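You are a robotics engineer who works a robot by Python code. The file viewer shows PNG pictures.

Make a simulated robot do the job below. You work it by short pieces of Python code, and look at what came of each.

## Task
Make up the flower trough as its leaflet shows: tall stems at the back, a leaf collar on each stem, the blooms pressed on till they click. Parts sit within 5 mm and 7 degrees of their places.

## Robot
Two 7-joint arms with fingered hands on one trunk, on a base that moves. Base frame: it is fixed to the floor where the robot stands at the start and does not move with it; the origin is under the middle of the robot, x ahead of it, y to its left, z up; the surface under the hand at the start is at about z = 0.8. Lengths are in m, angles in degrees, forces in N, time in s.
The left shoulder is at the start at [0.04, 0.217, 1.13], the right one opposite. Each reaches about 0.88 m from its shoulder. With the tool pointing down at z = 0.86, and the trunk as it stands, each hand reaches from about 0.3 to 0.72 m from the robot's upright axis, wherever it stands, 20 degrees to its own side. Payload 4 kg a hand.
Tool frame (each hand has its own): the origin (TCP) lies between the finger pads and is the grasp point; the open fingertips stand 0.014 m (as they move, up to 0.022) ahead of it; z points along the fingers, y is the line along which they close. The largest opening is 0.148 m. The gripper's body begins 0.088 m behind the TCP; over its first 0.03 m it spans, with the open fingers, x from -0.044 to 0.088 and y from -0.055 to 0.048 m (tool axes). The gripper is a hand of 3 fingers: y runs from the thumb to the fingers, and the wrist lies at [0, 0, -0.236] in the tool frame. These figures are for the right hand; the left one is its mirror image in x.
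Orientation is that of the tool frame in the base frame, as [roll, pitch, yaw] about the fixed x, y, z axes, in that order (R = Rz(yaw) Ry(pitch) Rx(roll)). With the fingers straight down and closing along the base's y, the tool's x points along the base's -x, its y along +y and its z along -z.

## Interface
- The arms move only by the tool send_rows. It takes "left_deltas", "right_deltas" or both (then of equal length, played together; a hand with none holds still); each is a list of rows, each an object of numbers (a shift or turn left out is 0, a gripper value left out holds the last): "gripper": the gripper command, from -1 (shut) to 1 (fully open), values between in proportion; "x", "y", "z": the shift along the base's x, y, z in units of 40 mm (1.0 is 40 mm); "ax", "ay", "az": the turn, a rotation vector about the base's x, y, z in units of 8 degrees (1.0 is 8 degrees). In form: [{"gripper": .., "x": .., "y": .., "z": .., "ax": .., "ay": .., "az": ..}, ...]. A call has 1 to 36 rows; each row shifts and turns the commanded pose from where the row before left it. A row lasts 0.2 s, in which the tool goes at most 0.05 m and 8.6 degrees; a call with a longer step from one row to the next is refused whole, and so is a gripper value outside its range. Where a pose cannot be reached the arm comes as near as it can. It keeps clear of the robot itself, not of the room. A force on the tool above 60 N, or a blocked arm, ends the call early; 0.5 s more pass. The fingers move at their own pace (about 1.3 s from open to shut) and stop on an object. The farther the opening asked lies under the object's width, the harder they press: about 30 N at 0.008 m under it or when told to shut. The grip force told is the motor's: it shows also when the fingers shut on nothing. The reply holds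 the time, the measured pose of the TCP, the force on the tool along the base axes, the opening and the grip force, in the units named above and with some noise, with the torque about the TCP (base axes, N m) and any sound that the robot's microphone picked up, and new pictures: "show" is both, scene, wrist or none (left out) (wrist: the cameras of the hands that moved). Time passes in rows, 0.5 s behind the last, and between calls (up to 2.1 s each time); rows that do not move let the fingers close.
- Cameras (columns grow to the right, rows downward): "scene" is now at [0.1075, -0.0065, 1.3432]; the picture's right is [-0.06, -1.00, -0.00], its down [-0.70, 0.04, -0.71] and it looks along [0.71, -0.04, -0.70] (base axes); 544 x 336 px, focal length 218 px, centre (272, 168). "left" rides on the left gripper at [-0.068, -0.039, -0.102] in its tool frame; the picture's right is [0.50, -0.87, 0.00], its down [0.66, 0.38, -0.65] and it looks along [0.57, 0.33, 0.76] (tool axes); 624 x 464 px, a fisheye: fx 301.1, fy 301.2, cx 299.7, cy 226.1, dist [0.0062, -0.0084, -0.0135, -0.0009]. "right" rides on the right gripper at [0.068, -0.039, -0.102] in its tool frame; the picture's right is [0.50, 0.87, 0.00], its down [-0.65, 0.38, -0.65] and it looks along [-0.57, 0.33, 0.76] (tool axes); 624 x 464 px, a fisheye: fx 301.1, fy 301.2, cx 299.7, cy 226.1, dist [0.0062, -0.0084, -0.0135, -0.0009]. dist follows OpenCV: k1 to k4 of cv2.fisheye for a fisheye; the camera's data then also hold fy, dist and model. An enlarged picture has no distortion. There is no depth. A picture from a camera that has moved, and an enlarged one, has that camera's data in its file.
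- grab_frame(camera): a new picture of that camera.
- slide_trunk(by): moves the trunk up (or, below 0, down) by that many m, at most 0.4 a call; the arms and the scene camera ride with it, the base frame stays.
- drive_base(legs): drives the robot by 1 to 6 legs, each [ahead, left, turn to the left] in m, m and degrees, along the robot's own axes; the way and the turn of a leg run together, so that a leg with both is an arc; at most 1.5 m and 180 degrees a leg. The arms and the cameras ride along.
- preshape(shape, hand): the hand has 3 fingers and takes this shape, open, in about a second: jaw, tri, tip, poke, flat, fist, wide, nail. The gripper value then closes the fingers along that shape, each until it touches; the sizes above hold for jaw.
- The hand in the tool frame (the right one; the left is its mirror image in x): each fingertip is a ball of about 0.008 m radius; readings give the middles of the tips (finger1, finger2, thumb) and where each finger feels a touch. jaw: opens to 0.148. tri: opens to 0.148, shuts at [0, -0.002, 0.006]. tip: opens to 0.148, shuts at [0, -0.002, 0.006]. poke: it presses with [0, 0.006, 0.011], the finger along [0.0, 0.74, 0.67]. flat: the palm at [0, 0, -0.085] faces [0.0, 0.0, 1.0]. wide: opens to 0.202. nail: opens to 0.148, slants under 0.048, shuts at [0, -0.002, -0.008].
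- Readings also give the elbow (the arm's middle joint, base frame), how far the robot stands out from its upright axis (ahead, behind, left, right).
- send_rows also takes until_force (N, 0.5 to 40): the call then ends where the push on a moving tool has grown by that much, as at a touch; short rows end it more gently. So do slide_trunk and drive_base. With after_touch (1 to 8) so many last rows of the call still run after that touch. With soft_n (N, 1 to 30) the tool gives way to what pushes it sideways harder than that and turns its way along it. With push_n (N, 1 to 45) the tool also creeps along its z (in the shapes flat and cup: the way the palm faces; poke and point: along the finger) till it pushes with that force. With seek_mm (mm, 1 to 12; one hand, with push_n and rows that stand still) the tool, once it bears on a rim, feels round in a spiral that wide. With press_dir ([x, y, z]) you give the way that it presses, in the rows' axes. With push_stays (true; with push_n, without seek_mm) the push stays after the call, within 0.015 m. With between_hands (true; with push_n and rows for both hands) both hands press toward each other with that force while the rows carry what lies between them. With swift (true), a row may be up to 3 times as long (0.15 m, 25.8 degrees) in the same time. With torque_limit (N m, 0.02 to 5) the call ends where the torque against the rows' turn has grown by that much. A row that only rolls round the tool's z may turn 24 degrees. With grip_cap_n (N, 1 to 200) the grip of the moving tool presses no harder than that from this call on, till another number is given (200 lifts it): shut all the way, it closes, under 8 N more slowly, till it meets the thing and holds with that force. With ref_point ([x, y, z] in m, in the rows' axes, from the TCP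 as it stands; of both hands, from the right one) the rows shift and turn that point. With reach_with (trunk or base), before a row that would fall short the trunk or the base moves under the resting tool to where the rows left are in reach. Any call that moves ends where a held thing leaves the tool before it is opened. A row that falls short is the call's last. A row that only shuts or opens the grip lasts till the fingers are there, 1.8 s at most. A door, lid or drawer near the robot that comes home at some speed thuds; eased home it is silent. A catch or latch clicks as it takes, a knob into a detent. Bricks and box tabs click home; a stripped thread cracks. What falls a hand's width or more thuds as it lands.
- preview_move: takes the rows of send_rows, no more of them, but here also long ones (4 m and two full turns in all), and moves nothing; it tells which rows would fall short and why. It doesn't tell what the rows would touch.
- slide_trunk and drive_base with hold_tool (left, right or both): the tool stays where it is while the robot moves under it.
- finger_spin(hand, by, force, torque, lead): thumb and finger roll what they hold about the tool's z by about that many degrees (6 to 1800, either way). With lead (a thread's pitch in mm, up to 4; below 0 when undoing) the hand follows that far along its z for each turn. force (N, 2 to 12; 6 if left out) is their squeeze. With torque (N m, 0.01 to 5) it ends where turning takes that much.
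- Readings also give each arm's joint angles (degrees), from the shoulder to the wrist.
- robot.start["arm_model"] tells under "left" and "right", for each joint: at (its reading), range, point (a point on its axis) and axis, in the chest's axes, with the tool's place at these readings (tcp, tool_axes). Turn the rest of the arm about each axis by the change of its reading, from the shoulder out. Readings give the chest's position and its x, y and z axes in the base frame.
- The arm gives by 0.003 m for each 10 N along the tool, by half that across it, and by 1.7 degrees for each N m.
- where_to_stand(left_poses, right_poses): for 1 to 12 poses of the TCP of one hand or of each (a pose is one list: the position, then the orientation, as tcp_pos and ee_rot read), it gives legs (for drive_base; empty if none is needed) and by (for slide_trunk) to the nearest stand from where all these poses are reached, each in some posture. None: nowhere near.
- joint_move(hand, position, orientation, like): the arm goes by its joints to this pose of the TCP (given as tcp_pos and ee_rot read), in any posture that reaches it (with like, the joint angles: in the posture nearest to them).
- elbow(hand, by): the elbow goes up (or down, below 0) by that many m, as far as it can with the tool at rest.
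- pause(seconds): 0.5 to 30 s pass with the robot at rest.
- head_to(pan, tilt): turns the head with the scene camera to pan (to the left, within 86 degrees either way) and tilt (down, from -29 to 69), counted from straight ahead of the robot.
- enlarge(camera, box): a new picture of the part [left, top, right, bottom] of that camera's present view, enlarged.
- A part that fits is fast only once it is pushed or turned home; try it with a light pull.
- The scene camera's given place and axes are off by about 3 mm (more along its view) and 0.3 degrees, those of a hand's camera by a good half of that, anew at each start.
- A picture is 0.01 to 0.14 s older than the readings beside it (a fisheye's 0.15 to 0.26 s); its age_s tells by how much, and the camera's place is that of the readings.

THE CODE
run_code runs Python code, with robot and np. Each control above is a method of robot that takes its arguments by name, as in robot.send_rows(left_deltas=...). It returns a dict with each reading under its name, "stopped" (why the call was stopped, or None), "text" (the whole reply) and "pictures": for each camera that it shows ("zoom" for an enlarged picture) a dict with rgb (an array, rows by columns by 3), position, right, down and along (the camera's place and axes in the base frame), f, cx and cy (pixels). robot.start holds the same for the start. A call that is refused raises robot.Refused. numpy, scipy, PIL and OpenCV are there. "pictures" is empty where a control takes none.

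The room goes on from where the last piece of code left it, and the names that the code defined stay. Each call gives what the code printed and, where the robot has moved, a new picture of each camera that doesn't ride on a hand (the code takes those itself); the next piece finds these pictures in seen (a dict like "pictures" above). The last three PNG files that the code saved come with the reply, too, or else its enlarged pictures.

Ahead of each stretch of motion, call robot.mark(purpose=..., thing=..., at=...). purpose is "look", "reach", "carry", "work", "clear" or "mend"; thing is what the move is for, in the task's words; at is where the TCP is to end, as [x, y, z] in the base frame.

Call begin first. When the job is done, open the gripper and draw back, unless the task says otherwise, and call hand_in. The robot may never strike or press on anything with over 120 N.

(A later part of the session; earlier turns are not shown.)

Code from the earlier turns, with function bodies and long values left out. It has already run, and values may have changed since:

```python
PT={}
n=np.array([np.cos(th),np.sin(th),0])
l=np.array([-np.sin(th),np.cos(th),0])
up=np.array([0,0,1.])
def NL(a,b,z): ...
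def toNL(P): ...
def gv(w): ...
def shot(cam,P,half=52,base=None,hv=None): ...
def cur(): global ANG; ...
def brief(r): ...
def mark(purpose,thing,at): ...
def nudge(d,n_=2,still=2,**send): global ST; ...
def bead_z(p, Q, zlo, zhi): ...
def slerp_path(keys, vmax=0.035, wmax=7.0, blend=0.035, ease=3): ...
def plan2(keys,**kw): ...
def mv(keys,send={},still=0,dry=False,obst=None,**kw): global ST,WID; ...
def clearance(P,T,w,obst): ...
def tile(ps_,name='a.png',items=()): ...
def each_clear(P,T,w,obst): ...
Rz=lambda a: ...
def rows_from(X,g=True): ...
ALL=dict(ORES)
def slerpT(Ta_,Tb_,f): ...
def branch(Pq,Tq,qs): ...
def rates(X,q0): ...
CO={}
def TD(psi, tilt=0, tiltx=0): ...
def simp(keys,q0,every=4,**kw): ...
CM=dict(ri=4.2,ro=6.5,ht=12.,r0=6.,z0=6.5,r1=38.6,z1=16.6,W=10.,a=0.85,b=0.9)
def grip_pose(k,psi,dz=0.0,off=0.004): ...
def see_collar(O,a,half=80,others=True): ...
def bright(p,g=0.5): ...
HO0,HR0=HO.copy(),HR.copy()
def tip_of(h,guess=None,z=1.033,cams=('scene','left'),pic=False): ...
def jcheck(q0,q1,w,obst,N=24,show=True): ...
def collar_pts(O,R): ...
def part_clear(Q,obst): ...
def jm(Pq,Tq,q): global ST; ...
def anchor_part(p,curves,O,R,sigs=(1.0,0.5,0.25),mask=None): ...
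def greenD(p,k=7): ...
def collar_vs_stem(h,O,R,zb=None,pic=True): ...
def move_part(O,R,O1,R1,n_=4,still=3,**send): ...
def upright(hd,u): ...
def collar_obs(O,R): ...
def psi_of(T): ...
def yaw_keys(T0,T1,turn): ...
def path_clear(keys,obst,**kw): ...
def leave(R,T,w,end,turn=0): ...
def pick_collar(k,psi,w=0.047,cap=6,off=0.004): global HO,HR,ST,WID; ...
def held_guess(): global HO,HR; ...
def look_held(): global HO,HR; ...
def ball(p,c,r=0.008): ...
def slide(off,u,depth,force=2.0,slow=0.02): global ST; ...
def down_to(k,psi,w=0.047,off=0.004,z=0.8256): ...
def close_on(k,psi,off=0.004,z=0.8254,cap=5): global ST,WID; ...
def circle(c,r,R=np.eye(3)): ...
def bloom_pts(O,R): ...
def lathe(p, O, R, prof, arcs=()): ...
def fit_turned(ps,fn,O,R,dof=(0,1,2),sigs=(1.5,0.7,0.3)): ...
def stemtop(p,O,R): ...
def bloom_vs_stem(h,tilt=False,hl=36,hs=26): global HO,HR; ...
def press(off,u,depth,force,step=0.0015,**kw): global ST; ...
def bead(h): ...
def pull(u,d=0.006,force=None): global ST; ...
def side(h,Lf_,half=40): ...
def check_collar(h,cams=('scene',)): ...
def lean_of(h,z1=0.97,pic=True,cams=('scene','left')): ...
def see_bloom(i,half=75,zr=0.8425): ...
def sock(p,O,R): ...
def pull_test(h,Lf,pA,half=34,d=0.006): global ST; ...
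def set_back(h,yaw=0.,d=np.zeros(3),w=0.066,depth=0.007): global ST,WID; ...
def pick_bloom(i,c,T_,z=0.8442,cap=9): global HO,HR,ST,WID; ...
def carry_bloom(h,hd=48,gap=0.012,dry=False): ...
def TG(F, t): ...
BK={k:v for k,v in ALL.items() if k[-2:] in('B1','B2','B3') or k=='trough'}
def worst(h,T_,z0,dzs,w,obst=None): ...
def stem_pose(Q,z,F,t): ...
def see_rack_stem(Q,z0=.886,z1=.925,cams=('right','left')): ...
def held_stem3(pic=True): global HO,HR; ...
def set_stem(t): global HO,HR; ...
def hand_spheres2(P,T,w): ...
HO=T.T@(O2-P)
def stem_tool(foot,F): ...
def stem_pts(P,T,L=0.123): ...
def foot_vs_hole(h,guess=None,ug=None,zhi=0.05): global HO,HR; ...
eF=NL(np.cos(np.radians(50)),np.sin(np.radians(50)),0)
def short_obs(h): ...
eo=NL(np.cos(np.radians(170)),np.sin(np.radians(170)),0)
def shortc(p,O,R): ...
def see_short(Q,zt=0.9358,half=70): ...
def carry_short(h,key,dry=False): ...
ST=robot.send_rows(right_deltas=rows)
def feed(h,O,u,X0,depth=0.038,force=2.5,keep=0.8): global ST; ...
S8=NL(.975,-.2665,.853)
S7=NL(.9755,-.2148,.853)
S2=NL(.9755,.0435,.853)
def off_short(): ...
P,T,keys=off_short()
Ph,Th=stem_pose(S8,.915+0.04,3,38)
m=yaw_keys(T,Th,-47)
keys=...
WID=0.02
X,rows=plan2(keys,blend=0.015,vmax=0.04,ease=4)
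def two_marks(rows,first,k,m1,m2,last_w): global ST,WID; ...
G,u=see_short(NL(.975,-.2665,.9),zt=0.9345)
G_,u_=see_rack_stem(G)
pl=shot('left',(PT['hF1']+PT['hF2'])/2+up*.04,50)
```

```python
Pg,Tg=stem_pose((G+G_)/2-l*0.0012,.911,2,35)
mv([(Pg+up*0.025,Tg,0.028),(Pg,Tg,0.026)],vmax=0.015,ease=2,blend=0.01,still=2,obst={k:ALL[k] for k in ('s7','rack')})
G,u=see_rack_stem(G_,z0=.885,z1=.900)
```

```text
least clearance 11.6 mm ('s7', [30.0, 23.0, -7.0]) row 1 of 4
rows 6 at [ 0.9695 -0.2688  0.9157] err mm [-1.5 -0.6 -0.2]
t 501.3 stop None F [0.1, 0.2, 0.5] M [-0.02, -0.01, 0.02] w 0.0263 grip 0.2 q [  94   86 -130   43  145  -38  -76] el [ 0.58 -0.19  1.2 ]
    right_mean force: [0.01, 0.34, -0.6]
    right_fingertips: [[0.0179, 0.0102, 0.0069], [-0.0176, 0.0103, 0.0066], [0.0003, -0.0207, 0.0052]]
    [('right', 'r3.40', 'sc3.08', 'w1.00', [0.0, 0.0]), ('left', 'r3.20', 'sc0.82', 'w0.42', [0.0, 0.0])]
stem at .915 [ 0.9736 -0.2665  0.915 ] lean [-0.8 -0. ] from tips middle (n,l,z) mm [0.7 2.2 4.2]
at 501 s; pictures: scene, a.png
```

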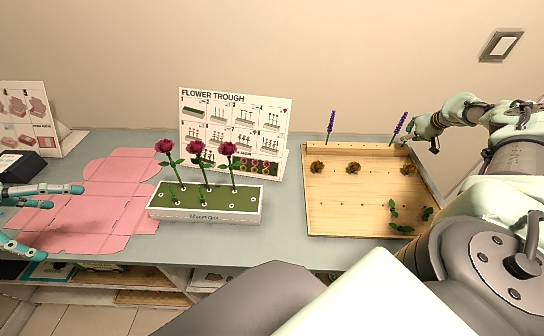

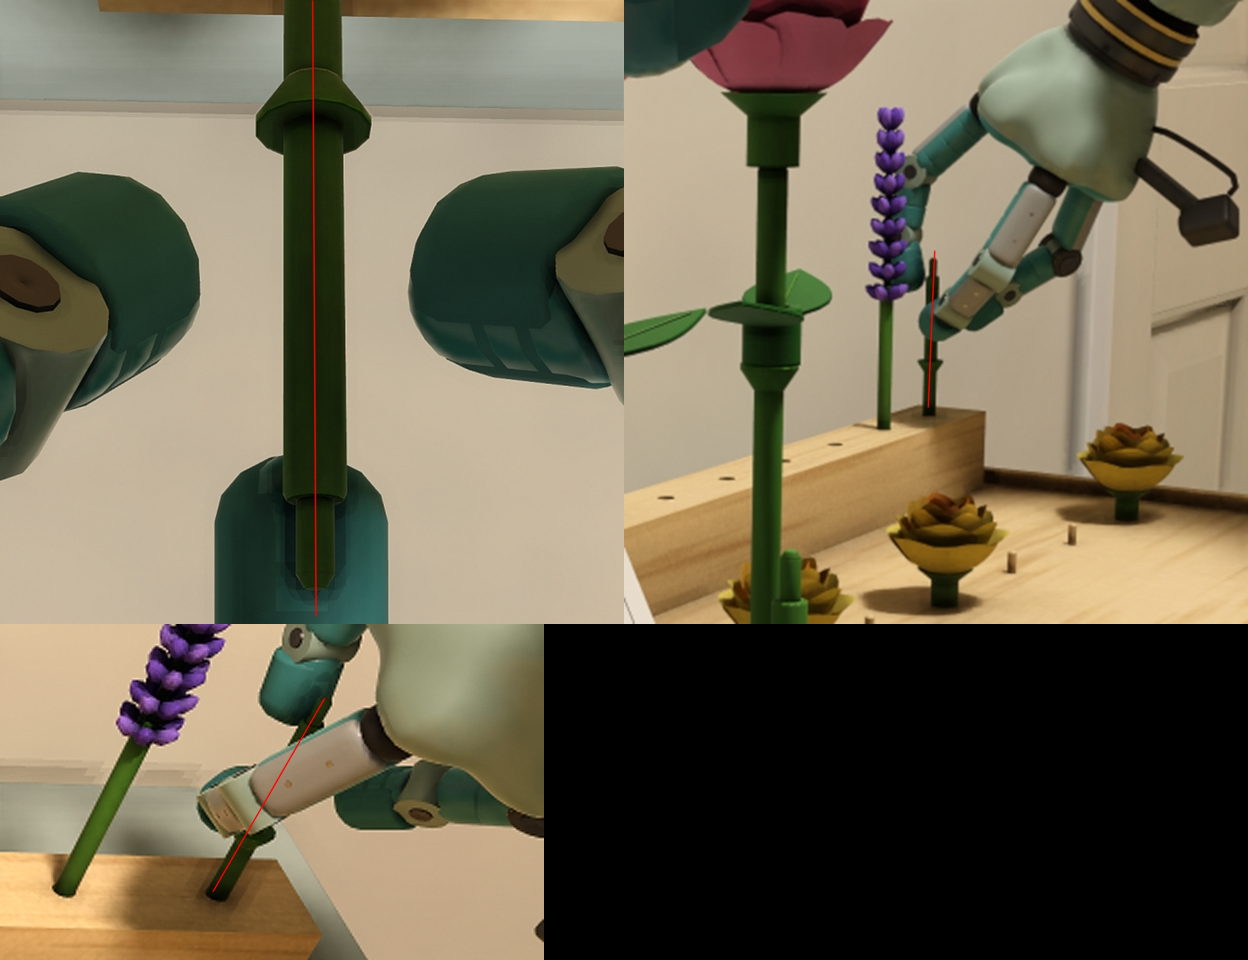

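```python
d=n*0.001+l*0.0013-up*0.0005
ST=robot.send_rows(right_deltas=[dict(x=float(d[0]/.04),y=float(d[1]/.04),z=float(d[2]/.04)),{},dict(gripper=-1.0),{},{}],grip_cap_n=6); WID=0.; brief(ST)
tile([shot('right',G,70)])
def carry_short(h,key,via=None):
    P,T=cur(); set_stem(13); Tt=TG(50,17); Pt=PT[h]+up*0.016-Tt@HO; l_=toNL(Pt)[1]; F0=(psi_of(T)-60+21+180)%360-180; m=yaw_keys(T,Tt,50-F0); OB={k:v for k,v in ALL.items() if k!=key}
    keys=[(P+up*0.05,T),(P+up*0.075-n*0.02,T),(NL(.86,-.22,1.01),m(.15)),(NL(.78,-.03,1.01),m(.4)),(NL(.72,.14,1.0),m(.7)),(NL(.62,l_-0.075,0.995),m(.95)),(Pt-n*0.022-l*0.02+up*0.006,Tt),(Pt,Tt)]
    X=slerp_path([(P,T,0.)]+[k+(0.,) for k in keys[:1]],vmax=0.014,ease=2)[:-1]+slerp_path([k+(0.,) for k in keys],blend=0.02,ease=2); rows=rows_from(X,g=False)+[{},{}]
    Q,rt,e=rates(X,ST['right_joint angles']); print(len(rows),Q[-1].round(),Q[:,3].max().round(),round(e,4),'hand',min((round(clearance(x[0],x[1],0.002,OB)[0]*1e3),clearance(x[0],x[1],0.002,OB)[1]) for x in X),[part_clear(stem_pts(x[0],x[1]),OB) for x in X[5::2]])
    print(robot.preview_move(right_deltas=rows)['text'][:220]); return rows,Pt
rows,Pt=carry_short('hF3','s8')
```

```text
t 503.6 stop None F [0.5, -1.4, -0.4] M [0.01, -0.01, 0.02] w 0.0039 grip 4.0 q [  93   85 -130   42  146  -39  -77] el [ 0.58 -0.19  1.21]
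    right_mean force: [0.0, -0.12, 0.15]
    right_fingertips: [[0.0085, 0.0046, 0.0063], [-0.0094, 0.0047, 0.0062], [0.0001, -0.009, 0.0055]]
    right_touch: [[0.0037, 0.0012, 0.0083], [-0.0052, 0.003, 0.0034], [0.0013, -0.0039, 0.0067]]
31 [ 100.   42. -105.  123.  100.  -86.   35.] 139.0 0.0002 hand (10, 'pB3') [(23, 'rack'), (30, 's7'), (55, 's7'), (100, 'b6'), (65, 'b3'), (67, 'b3'), (90, 'b1'), (87, 'tray'), (79, 'tray'), (77, 'trough'), (26, 'trough'), (18, 'trough'), (12, 'trough')]
every row is in reach
right fingertips at the last pose, as now bent (base frame): [[0.726, 0.126, 0.98], [0.745, 0.125, 0.985], [0.735, 0.111, 0.98]]
at 504 s; pictures: scene, a.png
```

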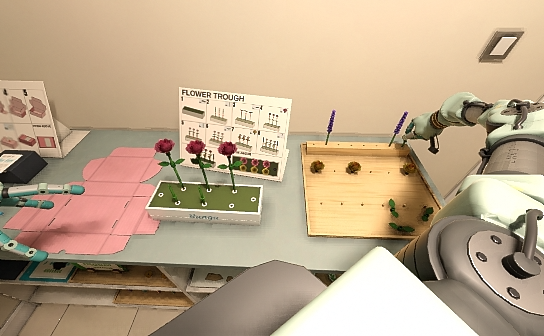

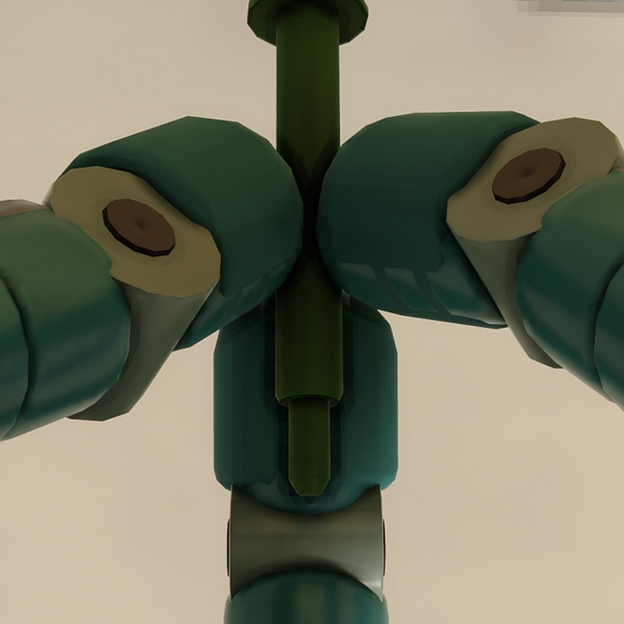

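```python
h='hF3'; mark('carry','short stem',Pt-up*0.052); ST=robot.send_rows(right_deltas=rows); brief(ST); ALL.pop('s8')
O2,u2=held_stem3(pic=False); O2,u2,X0=foot_vs_hole(h,O2,u2)
```

```text
t 511.1 stop None F [0.1, -0.6, -0.5] M [-0.01, -0.04, 0.0] w 0.0043 grip 4.1 q [ 96  43 -98 124 102 -93  38] el [0.69 0.06 1.25]
    right_mean force: [0.09, 0.07, -0.08]
    right_fingertips: [[0.0082, 0.0045, 0.0052], [-0.0088, 0.0044, 0.0051], [-0.0005, -0.0091, 0.006]]
    right_touch: [[0.0033, 0.0026, 0.0058], [-0.004, 0.0014, 0.0033], [0.0003, -0.0024, 0.0059]]
    [('right', 'r3.50', 'sc2.12', 'w1.00', [0.0, 0.0]), ('left', 'r3.30', 'sc1.96', 'w1.00', [0.0, -0.0])]
foot [0.6482 0.3831 0.8873] lean [-3.7 -4.1] angle to tool z 11.6
   anchor right [-0.7 -1.3 -0.7]
   anchor left [ 0.9  0.1 -0. ]
    [('right', 'r3.55', 'sc2.08', 'w1.00', [-0.0, -0.0]), ('left', 'r3.30', 'sc2.06', 'w1.00', [0.0, 0.0])]
   foot above mouth 17.6 mm lean [-3.7 -4.1] axis at mouth (n,l) mm [3.24 2.63 0.  ] foot [ 2.11  1.35 17.62] t 11.6
at 511 s; pictures: scene, a.png
```

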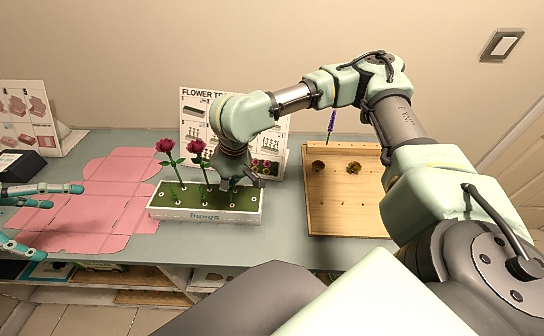

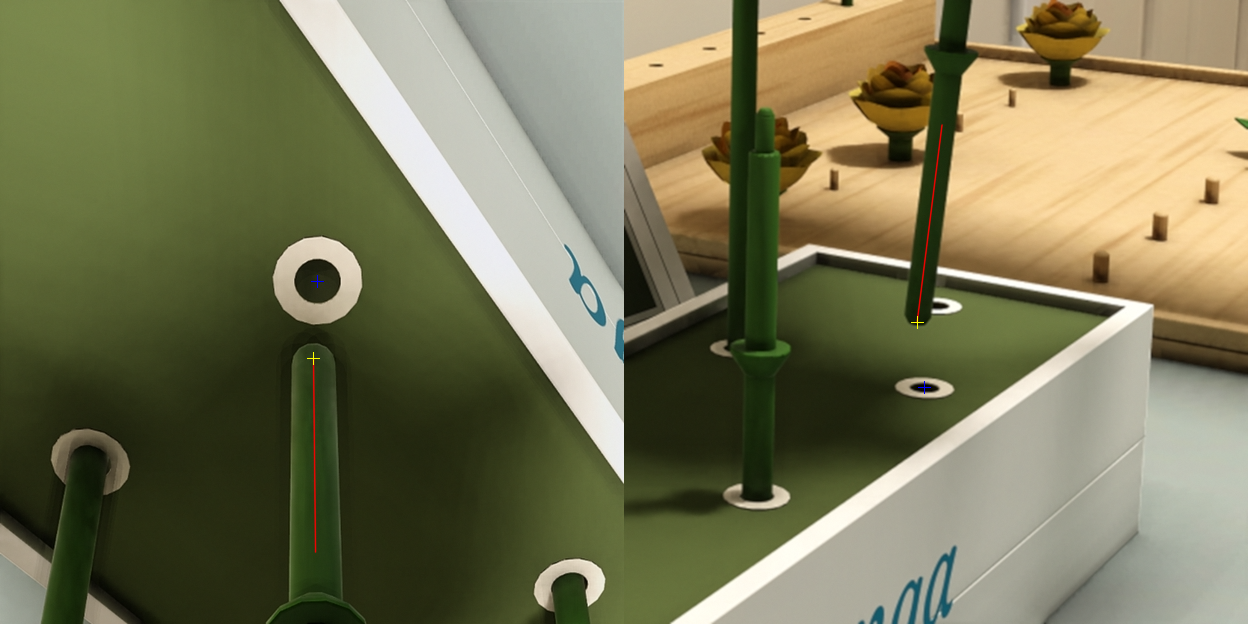

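```python
nudge(PT[h]+up*0.004-O2-eF*0.0004,n_=2,still=2)
O2,u2,X0=foot_vs_hole(h)
```

```text
moved mm [ -4.66  -1.11 -16.03] z 0.9757
t 512.0 stop None F [-0.1, 0.0, 0.5] M [-0.02, 0.01, 0.02] w 0.0043 grip 4.5 q [ 94  43 -99 125 100 -92  38] el [0.69 0.06 1.24]
    right_mean force: [0.1, 0.01, 0.05]
    right_fingertips: [[0.0082, 0.0045, 0.0052], [-0.0088, 0.0044, 0.0051], [-0.0005, -0.0091, 0.006]]
    right_touch: [[0.0029, 0.0019, 0.0057], [-0.0035, 0.0023, 0.0041], [0.0004, -0.0033, 0.0059]]
   anchor right [ 1.1 -1.9 -0. ]
   anchor left [ 1.   0.1 -0.1]
    [('right', 'r3.55', 'sc1.95', 'w1.00', [-0.0, -0.0]), ('left', 'r3.30', 'sc1.89', 'w1.00', [0.0, 0.0])]
   foot above mouth -1.0 mm lean [-3.7 -4.2] axis at mouth (n,l) mm [-0.   -1.19  0.  ] foot [ 0.06 -1.12 -0.98] t 11.5
at 512 s; pictures: scene, a.png
```

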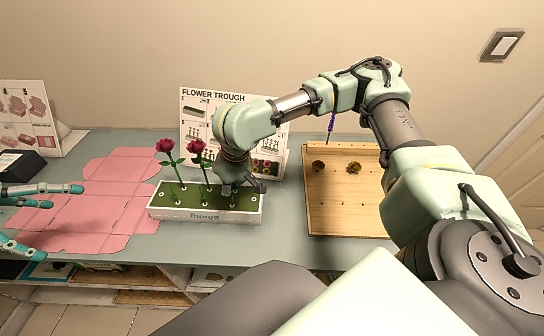

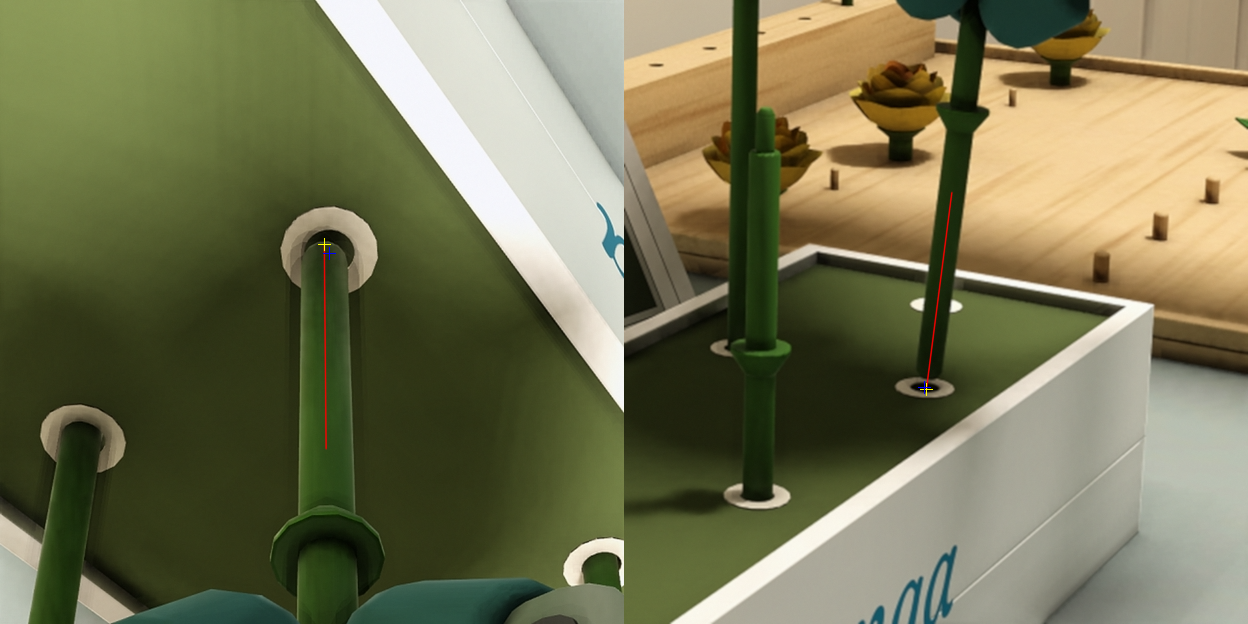

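```python
O2=X0+u2*0.0025
P,T=cur(); print(toNL(P),WID)
mark('carry','third short stem into the front row',P-up*0.04)
feed(h,O2,u2,X0)
p=shot('left',PT[h]+up*0.04,60); p2=shot('scene',PT[h]+up*0.04,50); p3=shot('right',PT[h]+up*0.03,80)
print(bead_z(p,PT[h],0.89,0.92))
tile([p,p2,p3])
```

```text
[0.6388 0.3728 0.9757] 0.0
moved [  5.9   7.6 -39.2] depth 36.7
t 515.5 stop stopped in row 14 (right hand): the force on the tool changed by as much as was asked; the commanded pose now lies on the row's line, as far along as the tool got F [0.8, 0.7, 1.2] M [-0.02, 0.01, 0.0] w 0.0042 grip 5.4 q [ 88  42 -99 122  93 -90  37] el [0.69 0.07 1.21]
    right_fingertips: [[0.0082, 0.0045, 0.0052], [-0.0089, 0.0053, 0.0053], [0.0006, -0.0086, 0.0043]]
    right_touch: [[0.0031, 0.0014, 0.0054], [-0.0042, 0.0022, 0.0038], [-0.0002, -0.0033, 0.0058]]
    stopped in row 14 (right hand): the force on the tool changed by as much as was asked; the commanded pose now lies on the row's line, as far along as the tool got
(np.float64(0.9007499999999988), np.float32(11.462983))
at 516 s; pictures: scene, a.png
```

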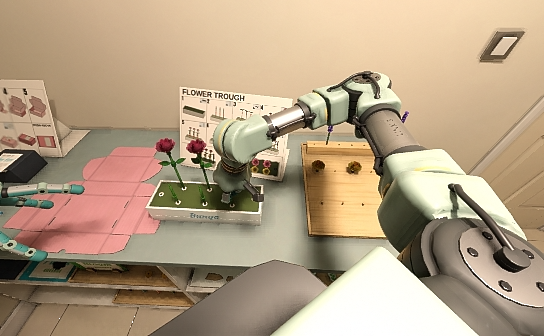

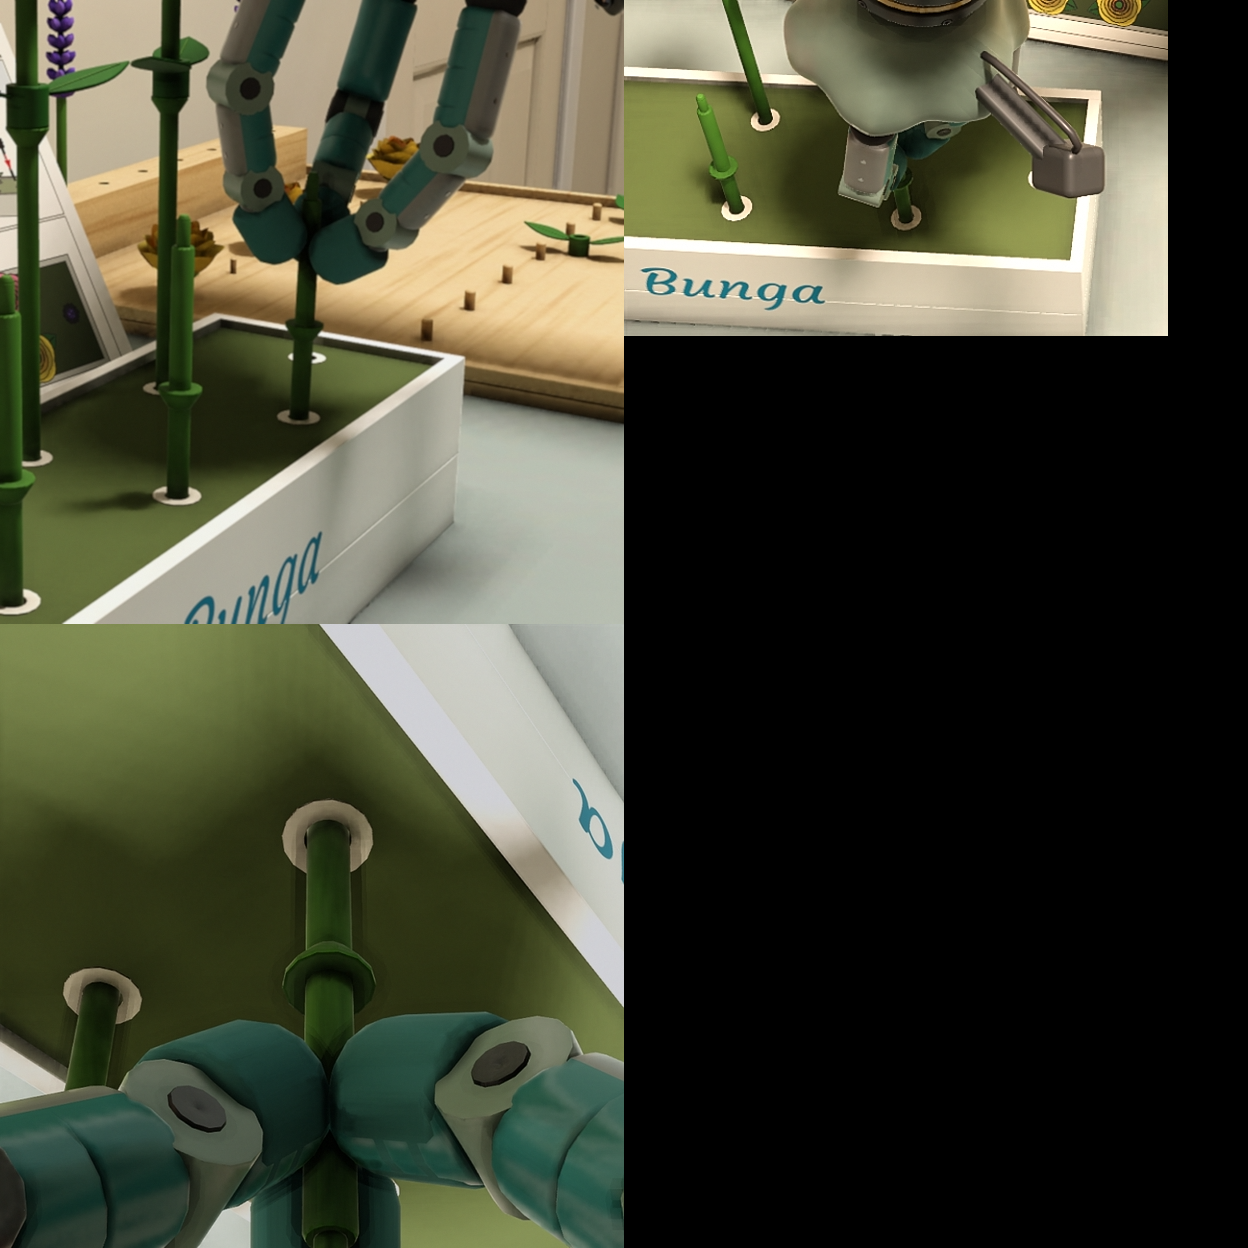

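```python
print(list(ALL.keys()), list(BK.keys()) if isinstance(BK,dict) else type(BK))
print(toNL(eo))
```

```text
['s2', 's7', 'wall', 'rack', 'rim', 'leaflet', 'B1', 'B2', 'trough', 'b1', 'b3', 'end', 'tray', 'B3', 'floor', 'cB1', 'cB2', 'pegs', 'cB3', 'b6', 'pB1', 'pB2', 'pB3', 'F1', 'F2'] ['B1', 'B2', 'trough', 'B3', 'cB1', 'cB2', 'cB3', 'pB1', 'pB2', 'pB3']
[-0.9848  0.1736  0.    ]
at 516 s; pictures: none, as the robot has not moved
```

```python
print(CM); print({k:(toNL(v[0]),v[1]) for k,v in CO.items()})
```

```text
{'ri': np.float64(3.929492896628892), 'ro': np.float64(6.799729363891316), 'ht': np.float64(11.851205373654619), 'r0': np.float64(6.742651021119914), 'z0': np.float64(8.558282962485396), 'r1': np.float64(38.80003423052004), 'z1': np.float64(16.446121919893777), 'W': np.float64(10.565988967161498), 'a': np.float64(0.815753218213275), 'b': np.float64(0.9176624015339556)}
{'c1': (array([0.7323, 0.0889, 0.81  ]), np.float64(8.149178606801595)), 'c2': (array([ 0.781 , -0.0693,  0.81  ]), np.float64(46.815976612765255)), 'c3': (array([ 0.6887, -0.1477,  0.81  ]), np.float64(153.36110350286646)), 'c5': (array([ 0.755 , -0.2262,  0.81  ]), np.float64(118.7005718159157)), 'c4': (array([ 0.619 , -0.1471,  0.81  ]), np.float64(54.88839182134578)), 'c6': (array([ 0.6688, -0.2502,  0.81  ]), np.float64(114.41956994049833))}
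at 516 s; pictures: none, as the robot has not moved
```

```python
print(HO0*1e3, HR0.round(3))
ALL['F3']=short_obs('hF3')
for hh,hd in (('hF1',88),('hF2',48),('hF3',88)):
    for psi in (hd-90,hd+90):
        out=[]
        for t in (-25,-20,-10,-5,0,5,10,15,20,25,30):
            T_=TD(psi,t); out.append((t,worst(hh,T_,0.9025+0.0095,np.linspace(0,0.06,7),0.012)[0]))
        print(hh,psi,out)
```

```text
[1.3986 1.582  8.2289] [[ 0.978  0.2   -0.051]
 [ 0.162 -0.897 -0.411]
 [-0.128  0.394 -0.91 ]]
hF1 -2 [(-25, -36), (-20, -37), (-10, -29), (-5, -20), (0, -13), (5, -7), (10, 1), (15, 11), (20, 20), (25, 24), (30, 24)]
hF1 178 [(-25, -1), (-20, -8), (-10, -15), (-5, -13), (0, -16), (5, -20), (10, -29), (15, -35), (20, -37), (25, -36), (30, -36)]
hF2 -42 [(-25, -34), (-20, -36), (-10, -30), (-5, -20), (0, -13), (5, -7), (10, 1), (15, 10), (20, 20), (25, 25), (30, 24)]
hF2 138 [(-25, 7), (-20, 2), (-10, -6), (-5, -10), (0, -17), (5, -20), (10, -30), (15, -37), (20, -36), (25, -34), (30, -36)]
hF3 -2 [(-25, -37), (-20, -35), (-10, -29), (-5, -20), (0, -12), (5, -8), (10, 1), (15, 10), (20, 20), (25, 25), (30, 24)]
hF3 178 [(-25, 6), (-20, 0), (-10, -7), (-5, -9), (0, -16), (5, -20), (10, -29), (15, -35), (20, -35), (25, -37), (30, -36)]
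at 516 s; pictures: none, as the robot has not moved
```

```python
for hh in ('hF1','hF2','hF3'):
    for psi in (120,138,160,178,200):
        for t in (-15,-24,-30):
            T_=TD(psi,t); r=[clearance(np.r_[PT[hh][:2],0.912+dz]-T_[:,2]*0.006,T_,0.012,BK) for dz in (0,0.02,0.04,0.06)]
            print(hh,psi,t,[(round(a[0]*1e3),a[1],[int(v) for v in a[2]]) for a in r])
```

```text
hF1 120 -15 [(15, 'pB1', [-17, -29, -118]), (10, 'pB1', [-17, -29, -102]), (8, 'pB1', [-17, -29, -102]), (3, 'pB1', [0, -41, -66])]
hF1 120 -24 [(21, 'cB1', [0, -46, -41]), (20, 'cB1', [0, -46, -41]), (19, 'pB1', [0, -41, -66]), (9, 'pB1', [0, -44, -53])]
hF1 120 -30 [(24, 'cB1', [0, -46, -41]), (22, 'cB1', [0, -46, -41]), (24, 'cB1', [0, -31, -23]), (13, 'pB1', [0, -46, -41])]
hF1 138 -15 [(10, 'cB1', [0, -46, -41]), (7, 'cB1', [0, -46, -41]), (7, 'pB1', [0, -39, -78]), (-1, 'pB1', [0, -41, -66])]
hF1 138 -24 [(16, 'cB1', [0, -46, -41]), (14, 'cB1', [0, -46, -41]), (18, 'cB1', [0, -36, -29]), (7, 'pB1', [0, -44, -53])]
hF1 138 -30 [(20, 'cB1', [0, -46, -41]), (17, 'cB1', [0, -46, -41]), (20, 'cB1', [-5, -30, -7]), (11, 'pB1', [0, -46, -41])]
hF1 160 -15 [(7, 'cB1', [0, -44, -53]), (0, 'cB1', [0, -46, -41]), (6, 'cB1', [0, -36, -29]), (-3, 'pB1', [0, -41, -66])]
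hF1 160 -24 [(13, 'cB1', [0, -46, -41]), (7, 'cB1', [0, -46, -41]), (13, 'cB1', [0, -36, -29]), (6, 'pB1', [0, -44, -53])]
hF1 160 -30 [(17, 'cB1', [0, -46, -41]), (13, 'cB1', [0, -46, -41]), (17, 'cB1', [-5, -30, -7]), (10, 'pB1', [0, -46, -41])]
hF1 178 -15 [(-2, 'pB2', [73, -42, -109]), (-14, 'pB2', [73, -42, -109]), (-2, 'pB2', [73, -42, -109]), (-1, 'pB1', [0, -41, -66])]
hF1 178 -24 [(7, 'pB2', [73, -42, -109]), (-2, 'pB2', [73, -42, -109]), (6, 'pB2', [73, -42, -109]), (7, 'pB1', [0, -44, -53])]
hF1 178 -30 [(16, 'pB2', [73, -42, -109]), (8, 'pB2', [73, -42, -109]), (13, 'pB2', [73, -42, -109]), (11, 'pB1', [0, -46, -41])]
hF1 200 -15 [(5, 'pB2', [73, -42, -109]), (-4, 'pB2', [73, -42, -109]), (4, 'pB2', [73, -42, -109]), (5, 'pB1', [0, -41, -66])]
hF1 200 -24 [(-2, 'pB2', [73, -42, -109]), (-14, 'pB2', [73, -42, -109]), (-2, 'pB2', [73, -42, -109]), (11, 'pB1', [0, -44, -53])]
hF1 200 -30 [(-1, 'pB2', [73, -42, -109]), (-14, 'pB2', [73, -42, -109]), (-4, 'pB2', [73, -42, -109]), (13, 'pB2', [73, -42, -109])]
hF2 120 -15 [(7, 'cB2', [0, -44, -53]), (-1, 'cB2', [0, -46, -41]), (6, 'cB2', [0, -36, -29]), (3, 'pB2', [0, -41, -66])]
hF2 120 -24 [(14, 'cB2', [0, -46, -41]), (7, 'cB2', [0, -46, -41]), (13, 'cB2', [0, -36, -29]), (9, 'pB2', [0, -44, -53])]
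hF2 120 -30 [(18, 'cB2', [0, -46, -41]), (14, 'cB2', [0, -46, -41]), (18, 'cB2', [-5, -30, -7]), (13, 'pB2', [0, -46, -41])]
hF2 138 -15 [(6, 'cB2', [0, -44, -53]), (-3, 'cB2', [0, -46, -41]), (5, 'cB2', [0, -36, -29]), (-2, 'pB2', [0, -41, -66])]
hF2 138 -24 [(13, 'cB2', [0, -46, -41]), (7, 'cB2', [0, -46, -41]), (13, 'cB2', [0, -36, -29]), (6, 'pB2', [0, -44, -53])]
hF2 138 -30 [(17, 'cB2', [0, -46, -41]), (13, 'cB2', [0, -46, -41]), (18, 'cB2', [0, -31, -23]), (10, 'pB2', [0, -46, -41])]
hF2 160 -15 [(7, 'B2', [0, -46, -41]), (1, 'pB3', [73, -42, -109]), (6, 'pB2', [0, -39, -78]), (-3, 'pB2', [0, -41, -66])]
hF2 160 -24 [(14, 'cB2', [0, -46, -41]), (10, 'cB2', [0, -46, -41]), (16, 'cB2', [0, -36, -29]), (5, 'pB2', [0, -44, -53])]
hF2 160 -30 [(19, 'cB2', [0, -46, -41]), (16, 'cB2', [0, -46, -41]), (19, 'cB2', [5, -30, -7]), (9, 'pB2', [0, -46, -41])]
hF2 178 -15 [(-1, 'pB3', [73, -42, -109]), (-13, 'pB3', [73, -42, -109]), (-1, 'pB3', [73, -42, -109]), (-1, 'pB2', [0, -41, -66])]
hF2 178 -24 [(7, 'pB3', [73, -42, -109]), (-2, 'pB3', [73, -42, -109]), (7, 'pB3', [73, -42, -109]), (7, 'pB2', [0, -44, -53])]
hF2 178 -30 [(16, 'pB3', [73, -42, -109]), (8, 'pB3', [73, -42, -109]), (14, 'pB3', [73, -42, -109]), (10, 'pB2', [0, -46, -41])]
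hF2 200 -15 [(6, 'pB3', [73, -42, -109]), (-3, 'pB3', [73, -42, -109]), (6, 'pB3', [73, -42, -109]), (5, 'pB2', [0, -41, -66])]
hF2 200 -24 [(-2, 'pB3', [73, -42, -109]), (-13, 'pB3', [73, -42, -109]), (-1, 'pB3', [73, -42, -109]), (10, 'pB2', [0, -44, -53])]
hF2 200 -30 [(-1, 'pB3', [73, -42, -109]), (-13, 'pB3', [73, -42, -109]), (-3, 'pB3', [73, -42, -109]), (14, 'pB3', [73, -42, -109])]
hF3 120 -15 [(15, 'pB3', [-17, -29, -118]), (9, 'pB3', [-17, -29, -102]), (8, 'pB3', [0, -32, -100]), (2, 'pB3', [0, -41, -66])]
hF3 120 -24 [(21, 'cB3', [0, -46, -41]), (20, 'cB3', [0, -46, -41]), (18, 'pB3', [0, -41, -66]), (9, 'pB3', [0, -44, -53])]
hF3 120 -30 [(24, 'cB3', [0, -46, -41]), (21, 'cB3', [0, -46, -41]), (23, 'cB3', [0, -31, -23]), (12, 'pB3', [0, -46, -41])]
hF3 138 -15 [(10, 'cB3', [0, -46, -41]), (8, 'cB3', [0, -46, -41]), (7, 'pB3', [0, -39, -78]), (-2, 'pB3', [0, -41, -66])]
hF3 138 -24 [(16, 'cB3', [0, -46, -41]), (13, 'cB3', [0, -46, -41]), (17, 'cB3', [0, -36, -29]), (6, 'pB3', [0, -44, -53])]
hF3 138 -30 [(19, 'cB3', [0, -46, -41]), (16, 'cB3', [0, -46, -41]), (19, 'cB3', [-5, -30, -7]), (10, 'pB3', [0, -46, -41])]
hF3 160 -15 [(6, 'cB3', [0, -44, -53]), (-2, 'cB3', [0, -46, -41]), (5, 'cB3', [0, -36, -29]), (-3, 'pB3', [0, -41, -66])]
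hF3 160 -24 [(12, 'cB3', [0, -46, -41]), (6, 'cB3', [0, -46, -41]), (12, 'cB3', [0, -36, -29]), (5, 'pB3', [0, -44, -53])]
hF3 160 -30 [(16, 'cB3', [0, -46, -41]), (12, 'cB3', [0, -46, -41]), (16, 'cB3', [-5, -30, -7]), (9, 'pB3', [0, -46, -41])]
hF3 178 -15 [(4, 'cB3', [0, -44, -53]), (-5, 'cB3', [0, -46, -41]), (3, 'cB3', [0, -36, -29]), (-1, 'pB3', [0, -41, -66])]
hF3 178 -24 [(11, 'cB3', [0, -46, -41]), (4, 'cB3', [0, -46, -41]), (11, 'cB3', [0, -36, -29]), (7, 'pB3', [0, -44, -53])]
hF3 178 -30 [(15, 'cB3', [0, -46, -41]), (11, 'cB3', [0, -46, -41]), (16, 'cB3', [0, -31, -23]), (10, 'pB3', [0, -46, -41])]
hF3 200 -15 [(8, 'cB3', [0, -44, -53]), (0, 'pB3', [73, -42, -109]), (6, 'pB3', [17, -29, -102]), (5, 'pB3', [0, -41, -66])]
hF3 200 -24 [(14, 'cB3', [0, -46, -41]), (7, 'cB3', [0, -46, -41]), (13, 'cB3', [0, -36, -29]), (10, 'pB3', [0, -44, -53])]
hF3 200 -30 [(17, 'cB3', [0, -46, -41]), (13, 'cB3', [0, -46, -41]), (17, 'cB3', [5, -30, -7]), (14, 'pB3', [0, -44, -53])]
at 516 s; pictures: none, as the robot has not moved
```

```python
print(toNL(ALL['rim'][0].min(0)),toNL(ALL['rim'][0].max(0)),ALL['rim'][1]); print(np.array([toNL(q) for q in ALL['pegs'][0]])[::3].round(4),ALL['pegs'][1])
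for k in ('c3','c4','c6'): ALL[k]=collar_obs(CO[k][0],Rz(CO[k][1]))
for k,psis in (('c3',(64,-116)),('c4',(145,-35)),('c6',(24,-156))):
    for psi in psis:
        for w,off in ((0.047,0.004),(0.04,0.006),(0.034,0.007)):
            Pg,Tg=grip_pose(k,psi,0,off); Pg[2]=0.8254
            print(k,psi,w,off,{a:b for a,b in each_clear(Pg,Tg,w,ALL).items() if b<12})
```

```text
[ 1.0226 -0.3017  0.82  ] [1.0264 0.0017 0.82  ] 0.0
[[ 0.7045  0.0861  0.812 ]
 [ 0.7045  0.0163  0.812 ]
 [ 0.7045 -0.0535  0.812 ]
 [ 0.7045 -0.1233  0.812 ]
 [ 0.7045 -0.1931  0.812 ]
 [ 0.7045 -0.2629  0.812 ]] 0.003
c3 64 0.047 0.004 {'floor': 0.7, 'pegs': 3.2, 'c3': 1.1, 'c4': 9.6}
c3 64 0.04 0.006 {'floor': 1.0, 'pegs': 0.4, 'c3': 0.5}
c3 64 0.034 0.007 {'floor': 0.7, 'pegs': -1.5, 'c3': -0.3}
c3 -116 0.047 0.004 {'floor': 0.5, 'pegs': 1.4, 'c3': 1.1}
c3 -116 0.04 0.006 {'floor': 0.4, 'pegs': 1.8, 'c3': 0.5}
c3 -116 0.034 0.007 {'floor': 0.4, 'pegs': 3.2, 'c3': -0.3}
c4 145 0.047 0.004 {'floor': 1.0, 'c3': -1.3, 'c4': 1.1}
c4 145 0.04 0.006 {'floor': 0.7, 'c3': 0.9, 'c4': 0.5}
c4 145 0.034 0.007 {'floor': 1.1, 'c3': 0.8, 'c4': -0.3}
c4 -35 0.047 0.004 {'floor': 0.7, 'c3': 8.4, 'c4': 1.1}
c4 -35 0.04 0.006 {'floor': 0.8, 'c3': 6.1, 'c4': 0.5}
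c4 -35 0.034 0.007 {'floor': 0.9, 'c3': 4.9, 'c4': -0.3}
c6 24 0.047 0.004 {'floor': 0.4, 'pegs': -4.0, 'c6': 1.1}
c6 24 0.04 0.006 {'floor': 0.9, 'pegs': -1.2, 'c6': 0.5}
c6 24 0.034 0.007 {'floor': 0.7, 'pegs': 0.7, 'c6': -0.3}
c6 -156 0.047 0.004 {'floor': 0.6, 'c6': 1.1}
c6 -156 0.04 0.006 {'floor': 0.7, 'c6': 0.5}
c6 -156 0.034 0.007 {'floor': 0.4, 'c6': -0.3}
at 516 s; pictures: none, as the robot has not moved
```

```python
P,T,ks=off_short()
k='c3'; psi=64
Pg,Tg=grip_pose(k,psi,0,0.004); Pg[2]=0.8254
keys=ks+[(NL(.64,.28,.985),slerpT(T,Tg,.3),0.04),(NL(.70,.12,.96),slerpT(T,Tg,.7),0.047),(NL(.70,-.10,.91),Tg,0.047),(Pg+up*0.045,Tg,0.047),(Pg+up*0.03,Tg,0.047)]
WID=0.02
X=path_clear(keys,ALL,vmax=0.04,blend=0.03,ease=2)
q0=ST['right_joint_angles'] if 'right_joint_angles' in ST else None
print([k_ for k_ in ST.keys()])
X,rows=plan2(keys,vmax=0.04,blend=0.03,ease=2); print(robot.preview_move(right_deltas=rows)['text'])
WID=0.0
```

```text
17 rows {'B3': (29.5, 0), 'floor': (30.5, 17), 'cB2': (18.0, 0), 'pegs': (22.0, 17), 'cB3': (5.9, 0), 'pB3': (9.7, 0), 'F3': (2.7, 0), 'c3': (18.3, 17), 'c4': (29.4, 17)}
['stopped', 'text', 't', 'left_tcp_pos', 'left_ee_rot', 'left_ft_force', 'left_moment', 'left_width', 'left_grip_force', 'left_shape', 'left_fingertips', 'left_joint angles', 'left_elbow', 'right_tcp_pos', 'right_ee_rot', 'right_ft_force', 'right_moment', 'right_width', 'right_grip_force', 'right_shape', 'right_fingertips', 'right_touch', 'right_joint angles', 'right_elbow', "right joints allow a turn about the tool's z of", 'trunk travel left (down, up)', 'robot x, y, heading', 'stands out', 'chest position', 'chest axes', 'head pan, tilt', 'stopped in row 14 (right hand)', 'pictures']
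every row is in reach
right fingertips at the last pose, as now bent (base frame): [[0.586, -0.374, 0.849], [0.602, -0.381, 0.849], [0.588, -0.389, 0.85]]
at 516 s; pictures: scene
```

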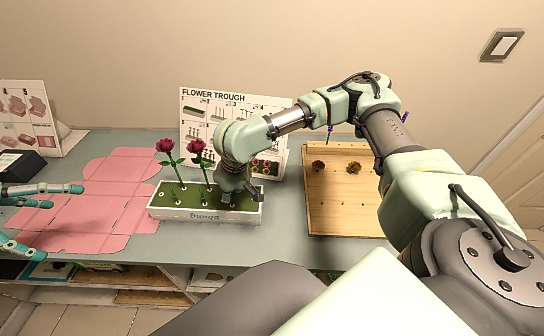

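```python
WID=0.02
keys=ks+[(NL(.63,.28,.985),slerpT(T,Tg,.2),0.04),(NL(.70,.12,.96),slerpT(T,Tg,.7),0.047),(NL(.70,-.10,.91),Tg,0.047),(Pg+up*0.045,Tg,0.047),(Pg+up*0.03,Tg,0.047)]
X=path_clear(keys,ALL,vmax=0.036,blend=0.02,ease=3)
X,rows=plan2(keys,vmax=0.036,blend=0.02,ease=3)
print([toNL(x[0]).round(3).tolist() for x in X[:6]]); Q,rt,e=rates(X,ST['right_joint angles']); print(Q[::4].round(),rt.round(),e)
assert robot.preview_move(right_deltas=rows)['text'].startswith('every row')
two_marks(rows,[dict(gripper=gv(0.02))],4,('clear','third short stem',X[4][0]),('reach','leaf collar for a short stem',X[-1][0]),0.047)
CO['c3']=see_collar(*CO['c3'],others=False)
```

```text
20 rows {'B3': (29.5, 0), 'floor': (30.5, 20), 'cB2': (18.0, 0), 'pegs': (22.0, 20), 'cB3': (5.9, 0), 'pB3': (9.7, 0), 'F3': (2.7, 0), 'c3': (18.3, 20), 'c4': (29.4, 20)}
[[0.645, 0.38, 0.936], [0.637, 0.382, 0.945], [0.622, 0.384, 0.963], [0.615, 0.363, 0.978], [0.621, 0.329, 0.981], [0.627, 0.294, 0.984]]
[[  88.   42.  -99.  121.   93.  -89.   35.]
 [  95.   49. -100.  132.  102.  -94.   43.]
 [  96.   71. -101.  132.  109.  -94.   29.]
 [  94.   89. -102.  124.  112.  -95.   11.]
 [  93.  104. -106.  115.  112.  -93.  -10.]
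 [  94.  109. -118.  105.  105.  -80.  -27.]] [3. 6. 4. 4. 3. 5. 6.] 0.00013358220398808238
t 522.3 stop None F [0.0, -0.6, 0.0] M [-0.01, 0.02, 0.03] w 0.0465 grip 0.1 q [  94  109 -118  106  104  -79  -27] el [ 0.46 -0.27  1.21]
    right_mean force: [-0.22, -0.18, -0.12]
    right_fingertips: [[0.0266, 0.0148, 0.0061], [-0.0265, 0.0152, 0.0059], [-0.0003, -0.0312, 0.0061]]
collar [ 0.6885 -0.1434  0.81  ] 153.9 sc 1.0 in tool mm [ 0.4  0.  46.1] yaw in tool -0.2
at 522 s; pictures: scene, a.png
```

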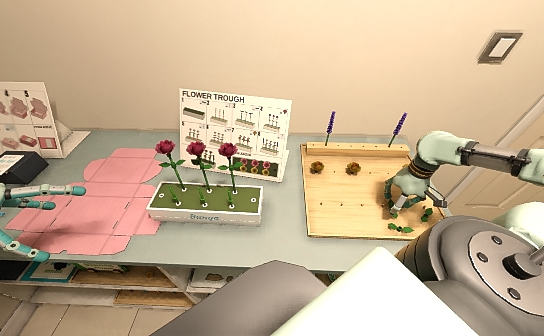

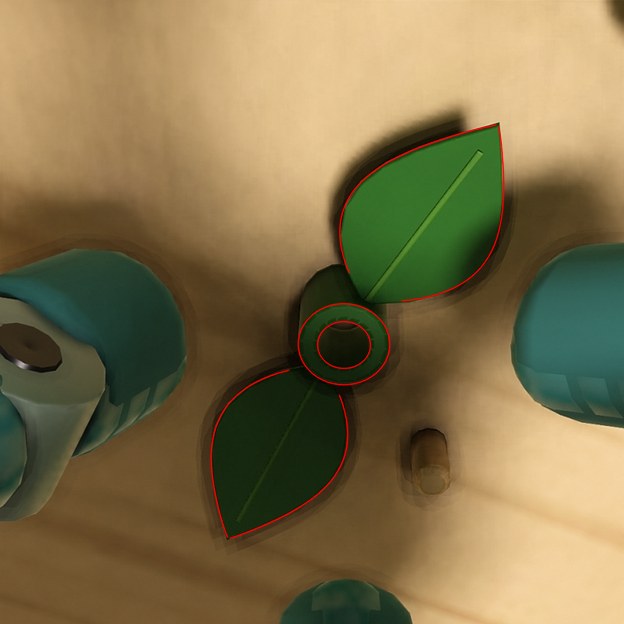

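```python
pr=shot('right',CO['c3'][0]+up*0.012,80)
def hit(p,u,v,z):
    d=np.array(p['along'])+np.array(p['right'])*(u-p['cx'])/p['f']+np.array(p['down'])*(v-p['cy'])/p['f']; return p['position']+d*(z-p['position'][2])/d[2]
print(np.asarray(pr['rgb']).shape,[toNL(hit(pr,433,480,z)) for z in (.816,.818,.82)],toNL(hit(pr,428,444,.81)))
for hh in ('hF1','hF2','hF3'): lean_of(hh,0.945,pic=False)
z=robot.enlarge(camera='scene',box=[176,84,296,184])['pictures']['zoom']
from PIL import Image
z2=robot.enlarge(camera='scene',box=[236,146,296,184])['pictures']['zoom']
Image.fromarray(np.asarray(z['rgb'])).resize((np.asarray(z['rgb']).shape[1]*2,np.asarray(z['rgb']).shape[0]*2),Image.LANCZOS).save('l1.png')
Image.fromarray(np.asarray(z2['rgb'])).resize((np.asarray(z2['rgb']).shape[1]*2,np.asarray(z2['rgb']).shape[0]*2),Image.LANCZOS).save('l2.png')
```

```text
(624, 624, 3) [array([ 0.709 , -0.1109,  0.816 ]), array([ 0.7077, -0.1118,  0.818 ]), array([ 0.7065, -0.1127,  0.82  ])] [ 0.7063 -0.1128  0.81  ]
hF1 lean (n,l) deg [-0.18 -0.66] offset at hole [0.3 0.5 0. ]
hF2 lean (n,l) deg [ 0.21 -0.95] offset at hole [-0.2  0.1  0. ]
hF3 lean (n,l) deg [-0.24 -1.14] offset at hole [0.2 0.2 0. ]
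at 522 s; pictures: l1.png, l2.png
```

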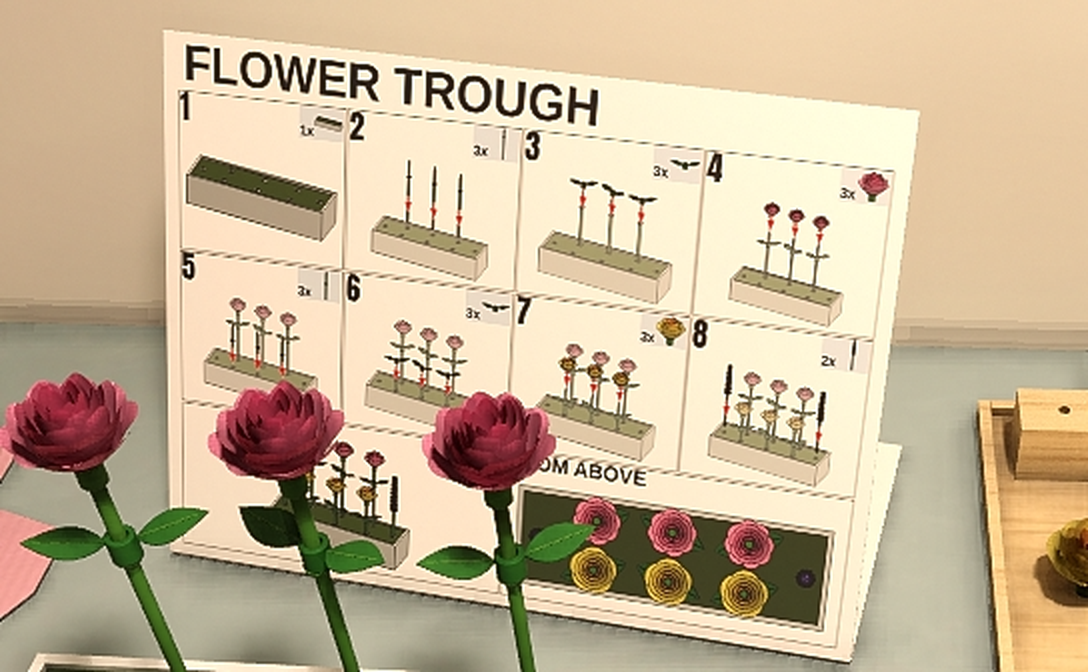

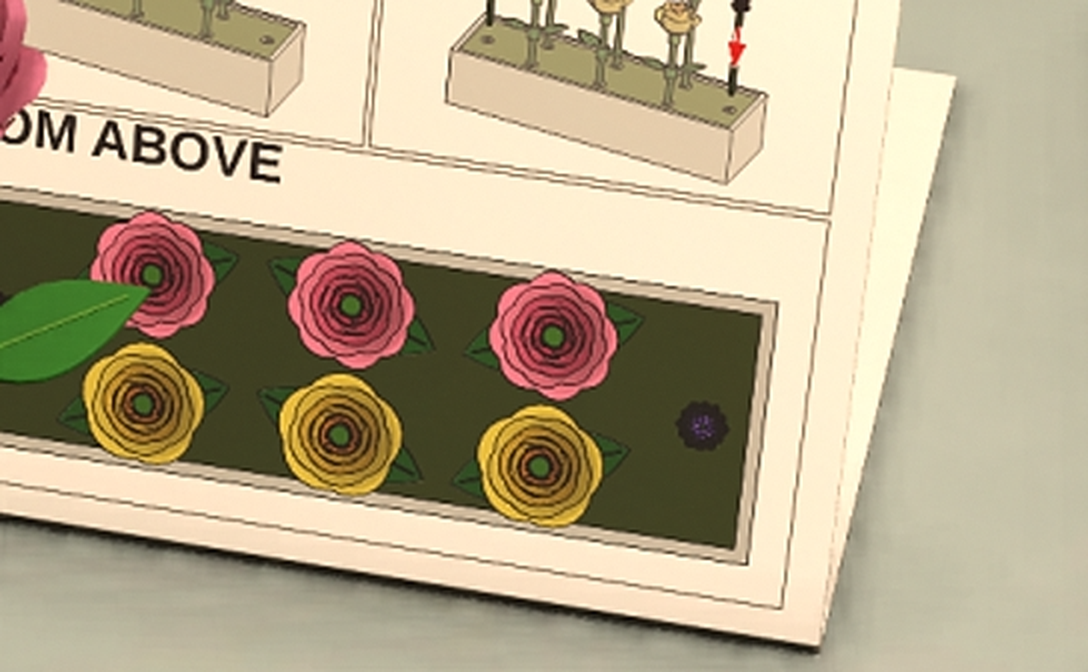

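```python
Pg,Tg=grip_pose('c3',64,0,0.004); Pg[2]=0.8254
mark('reach','leaf collar for a short stem',Pg)
mv([(Pg+up*0.016,Tg,0.047),(Pg+up*0.003,Tg,0.047)],vmax=0.015,blend=0.01,ease=2,still=2)
CO['c3']=see_collar(*CO['c3'],others=False)
close_on('c3',64)
p=shot('right',CO['c3'][0]+up*0.012,80); tile([bright(p),shot('left',CO['c3'][0]+up*0.012,14)])
```

```text
rows 5 at [ 0.6899 -0.14    0.8278] err mm [ 1.  -0.6 -0.6]
t 523.3 stop None F [0.0, -0.6, 0.4] M [0.02, -0.01, 0.0] w 0.0465 grip 0.1 q [  94  106 -124  104  100  -71  -28] el [ 0.48 -0.26  1.21]
    right_mean force: [0.34, -0.08, -0.24]
    right_fingertips: [[0.0266, 0.0148, 0.0061], [-0.0265, 0.0152, 0.0059], [-0.0003, -0.0312, 0.0061]]
collar [ 0.6882 -0.146   0.81  ] 153.8 sc 1.02 in tool mm [ 1.1 -6.1 17.8] yaw in tool -0.1
step [-1.9 -1.4 -2.4]
None [0.8, 0.2, 0.3] [ 0.6886 -0.1408  0.8264] collar in tool [ 0.  -5.2 16.4]
t 525.9 stop None F [0.8, 0.2, -0.9] M [-0.02, -0.02, -0.02] w 0.018 grip 3.7 q [  94  107 -124  104  100  -70  -28] el [ 0.48 -0.26  1.21]
    right_mean force: [-0.07, 0.12, -0.13]
    right_fingertips: [[0.0164, 0.0103, 0.0061], [-0.0067, 0.0049, 0.0056], [-0.0001, -0.0212, 0.0058]]
    right_touch: [-, [-0.0066, -0.001, 0.0069], [-0.002, -0.0141, 0.0048]]
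[ 0.6887 -0.1407  0.8264]
at 526 s; pictures: scene, a.png
```

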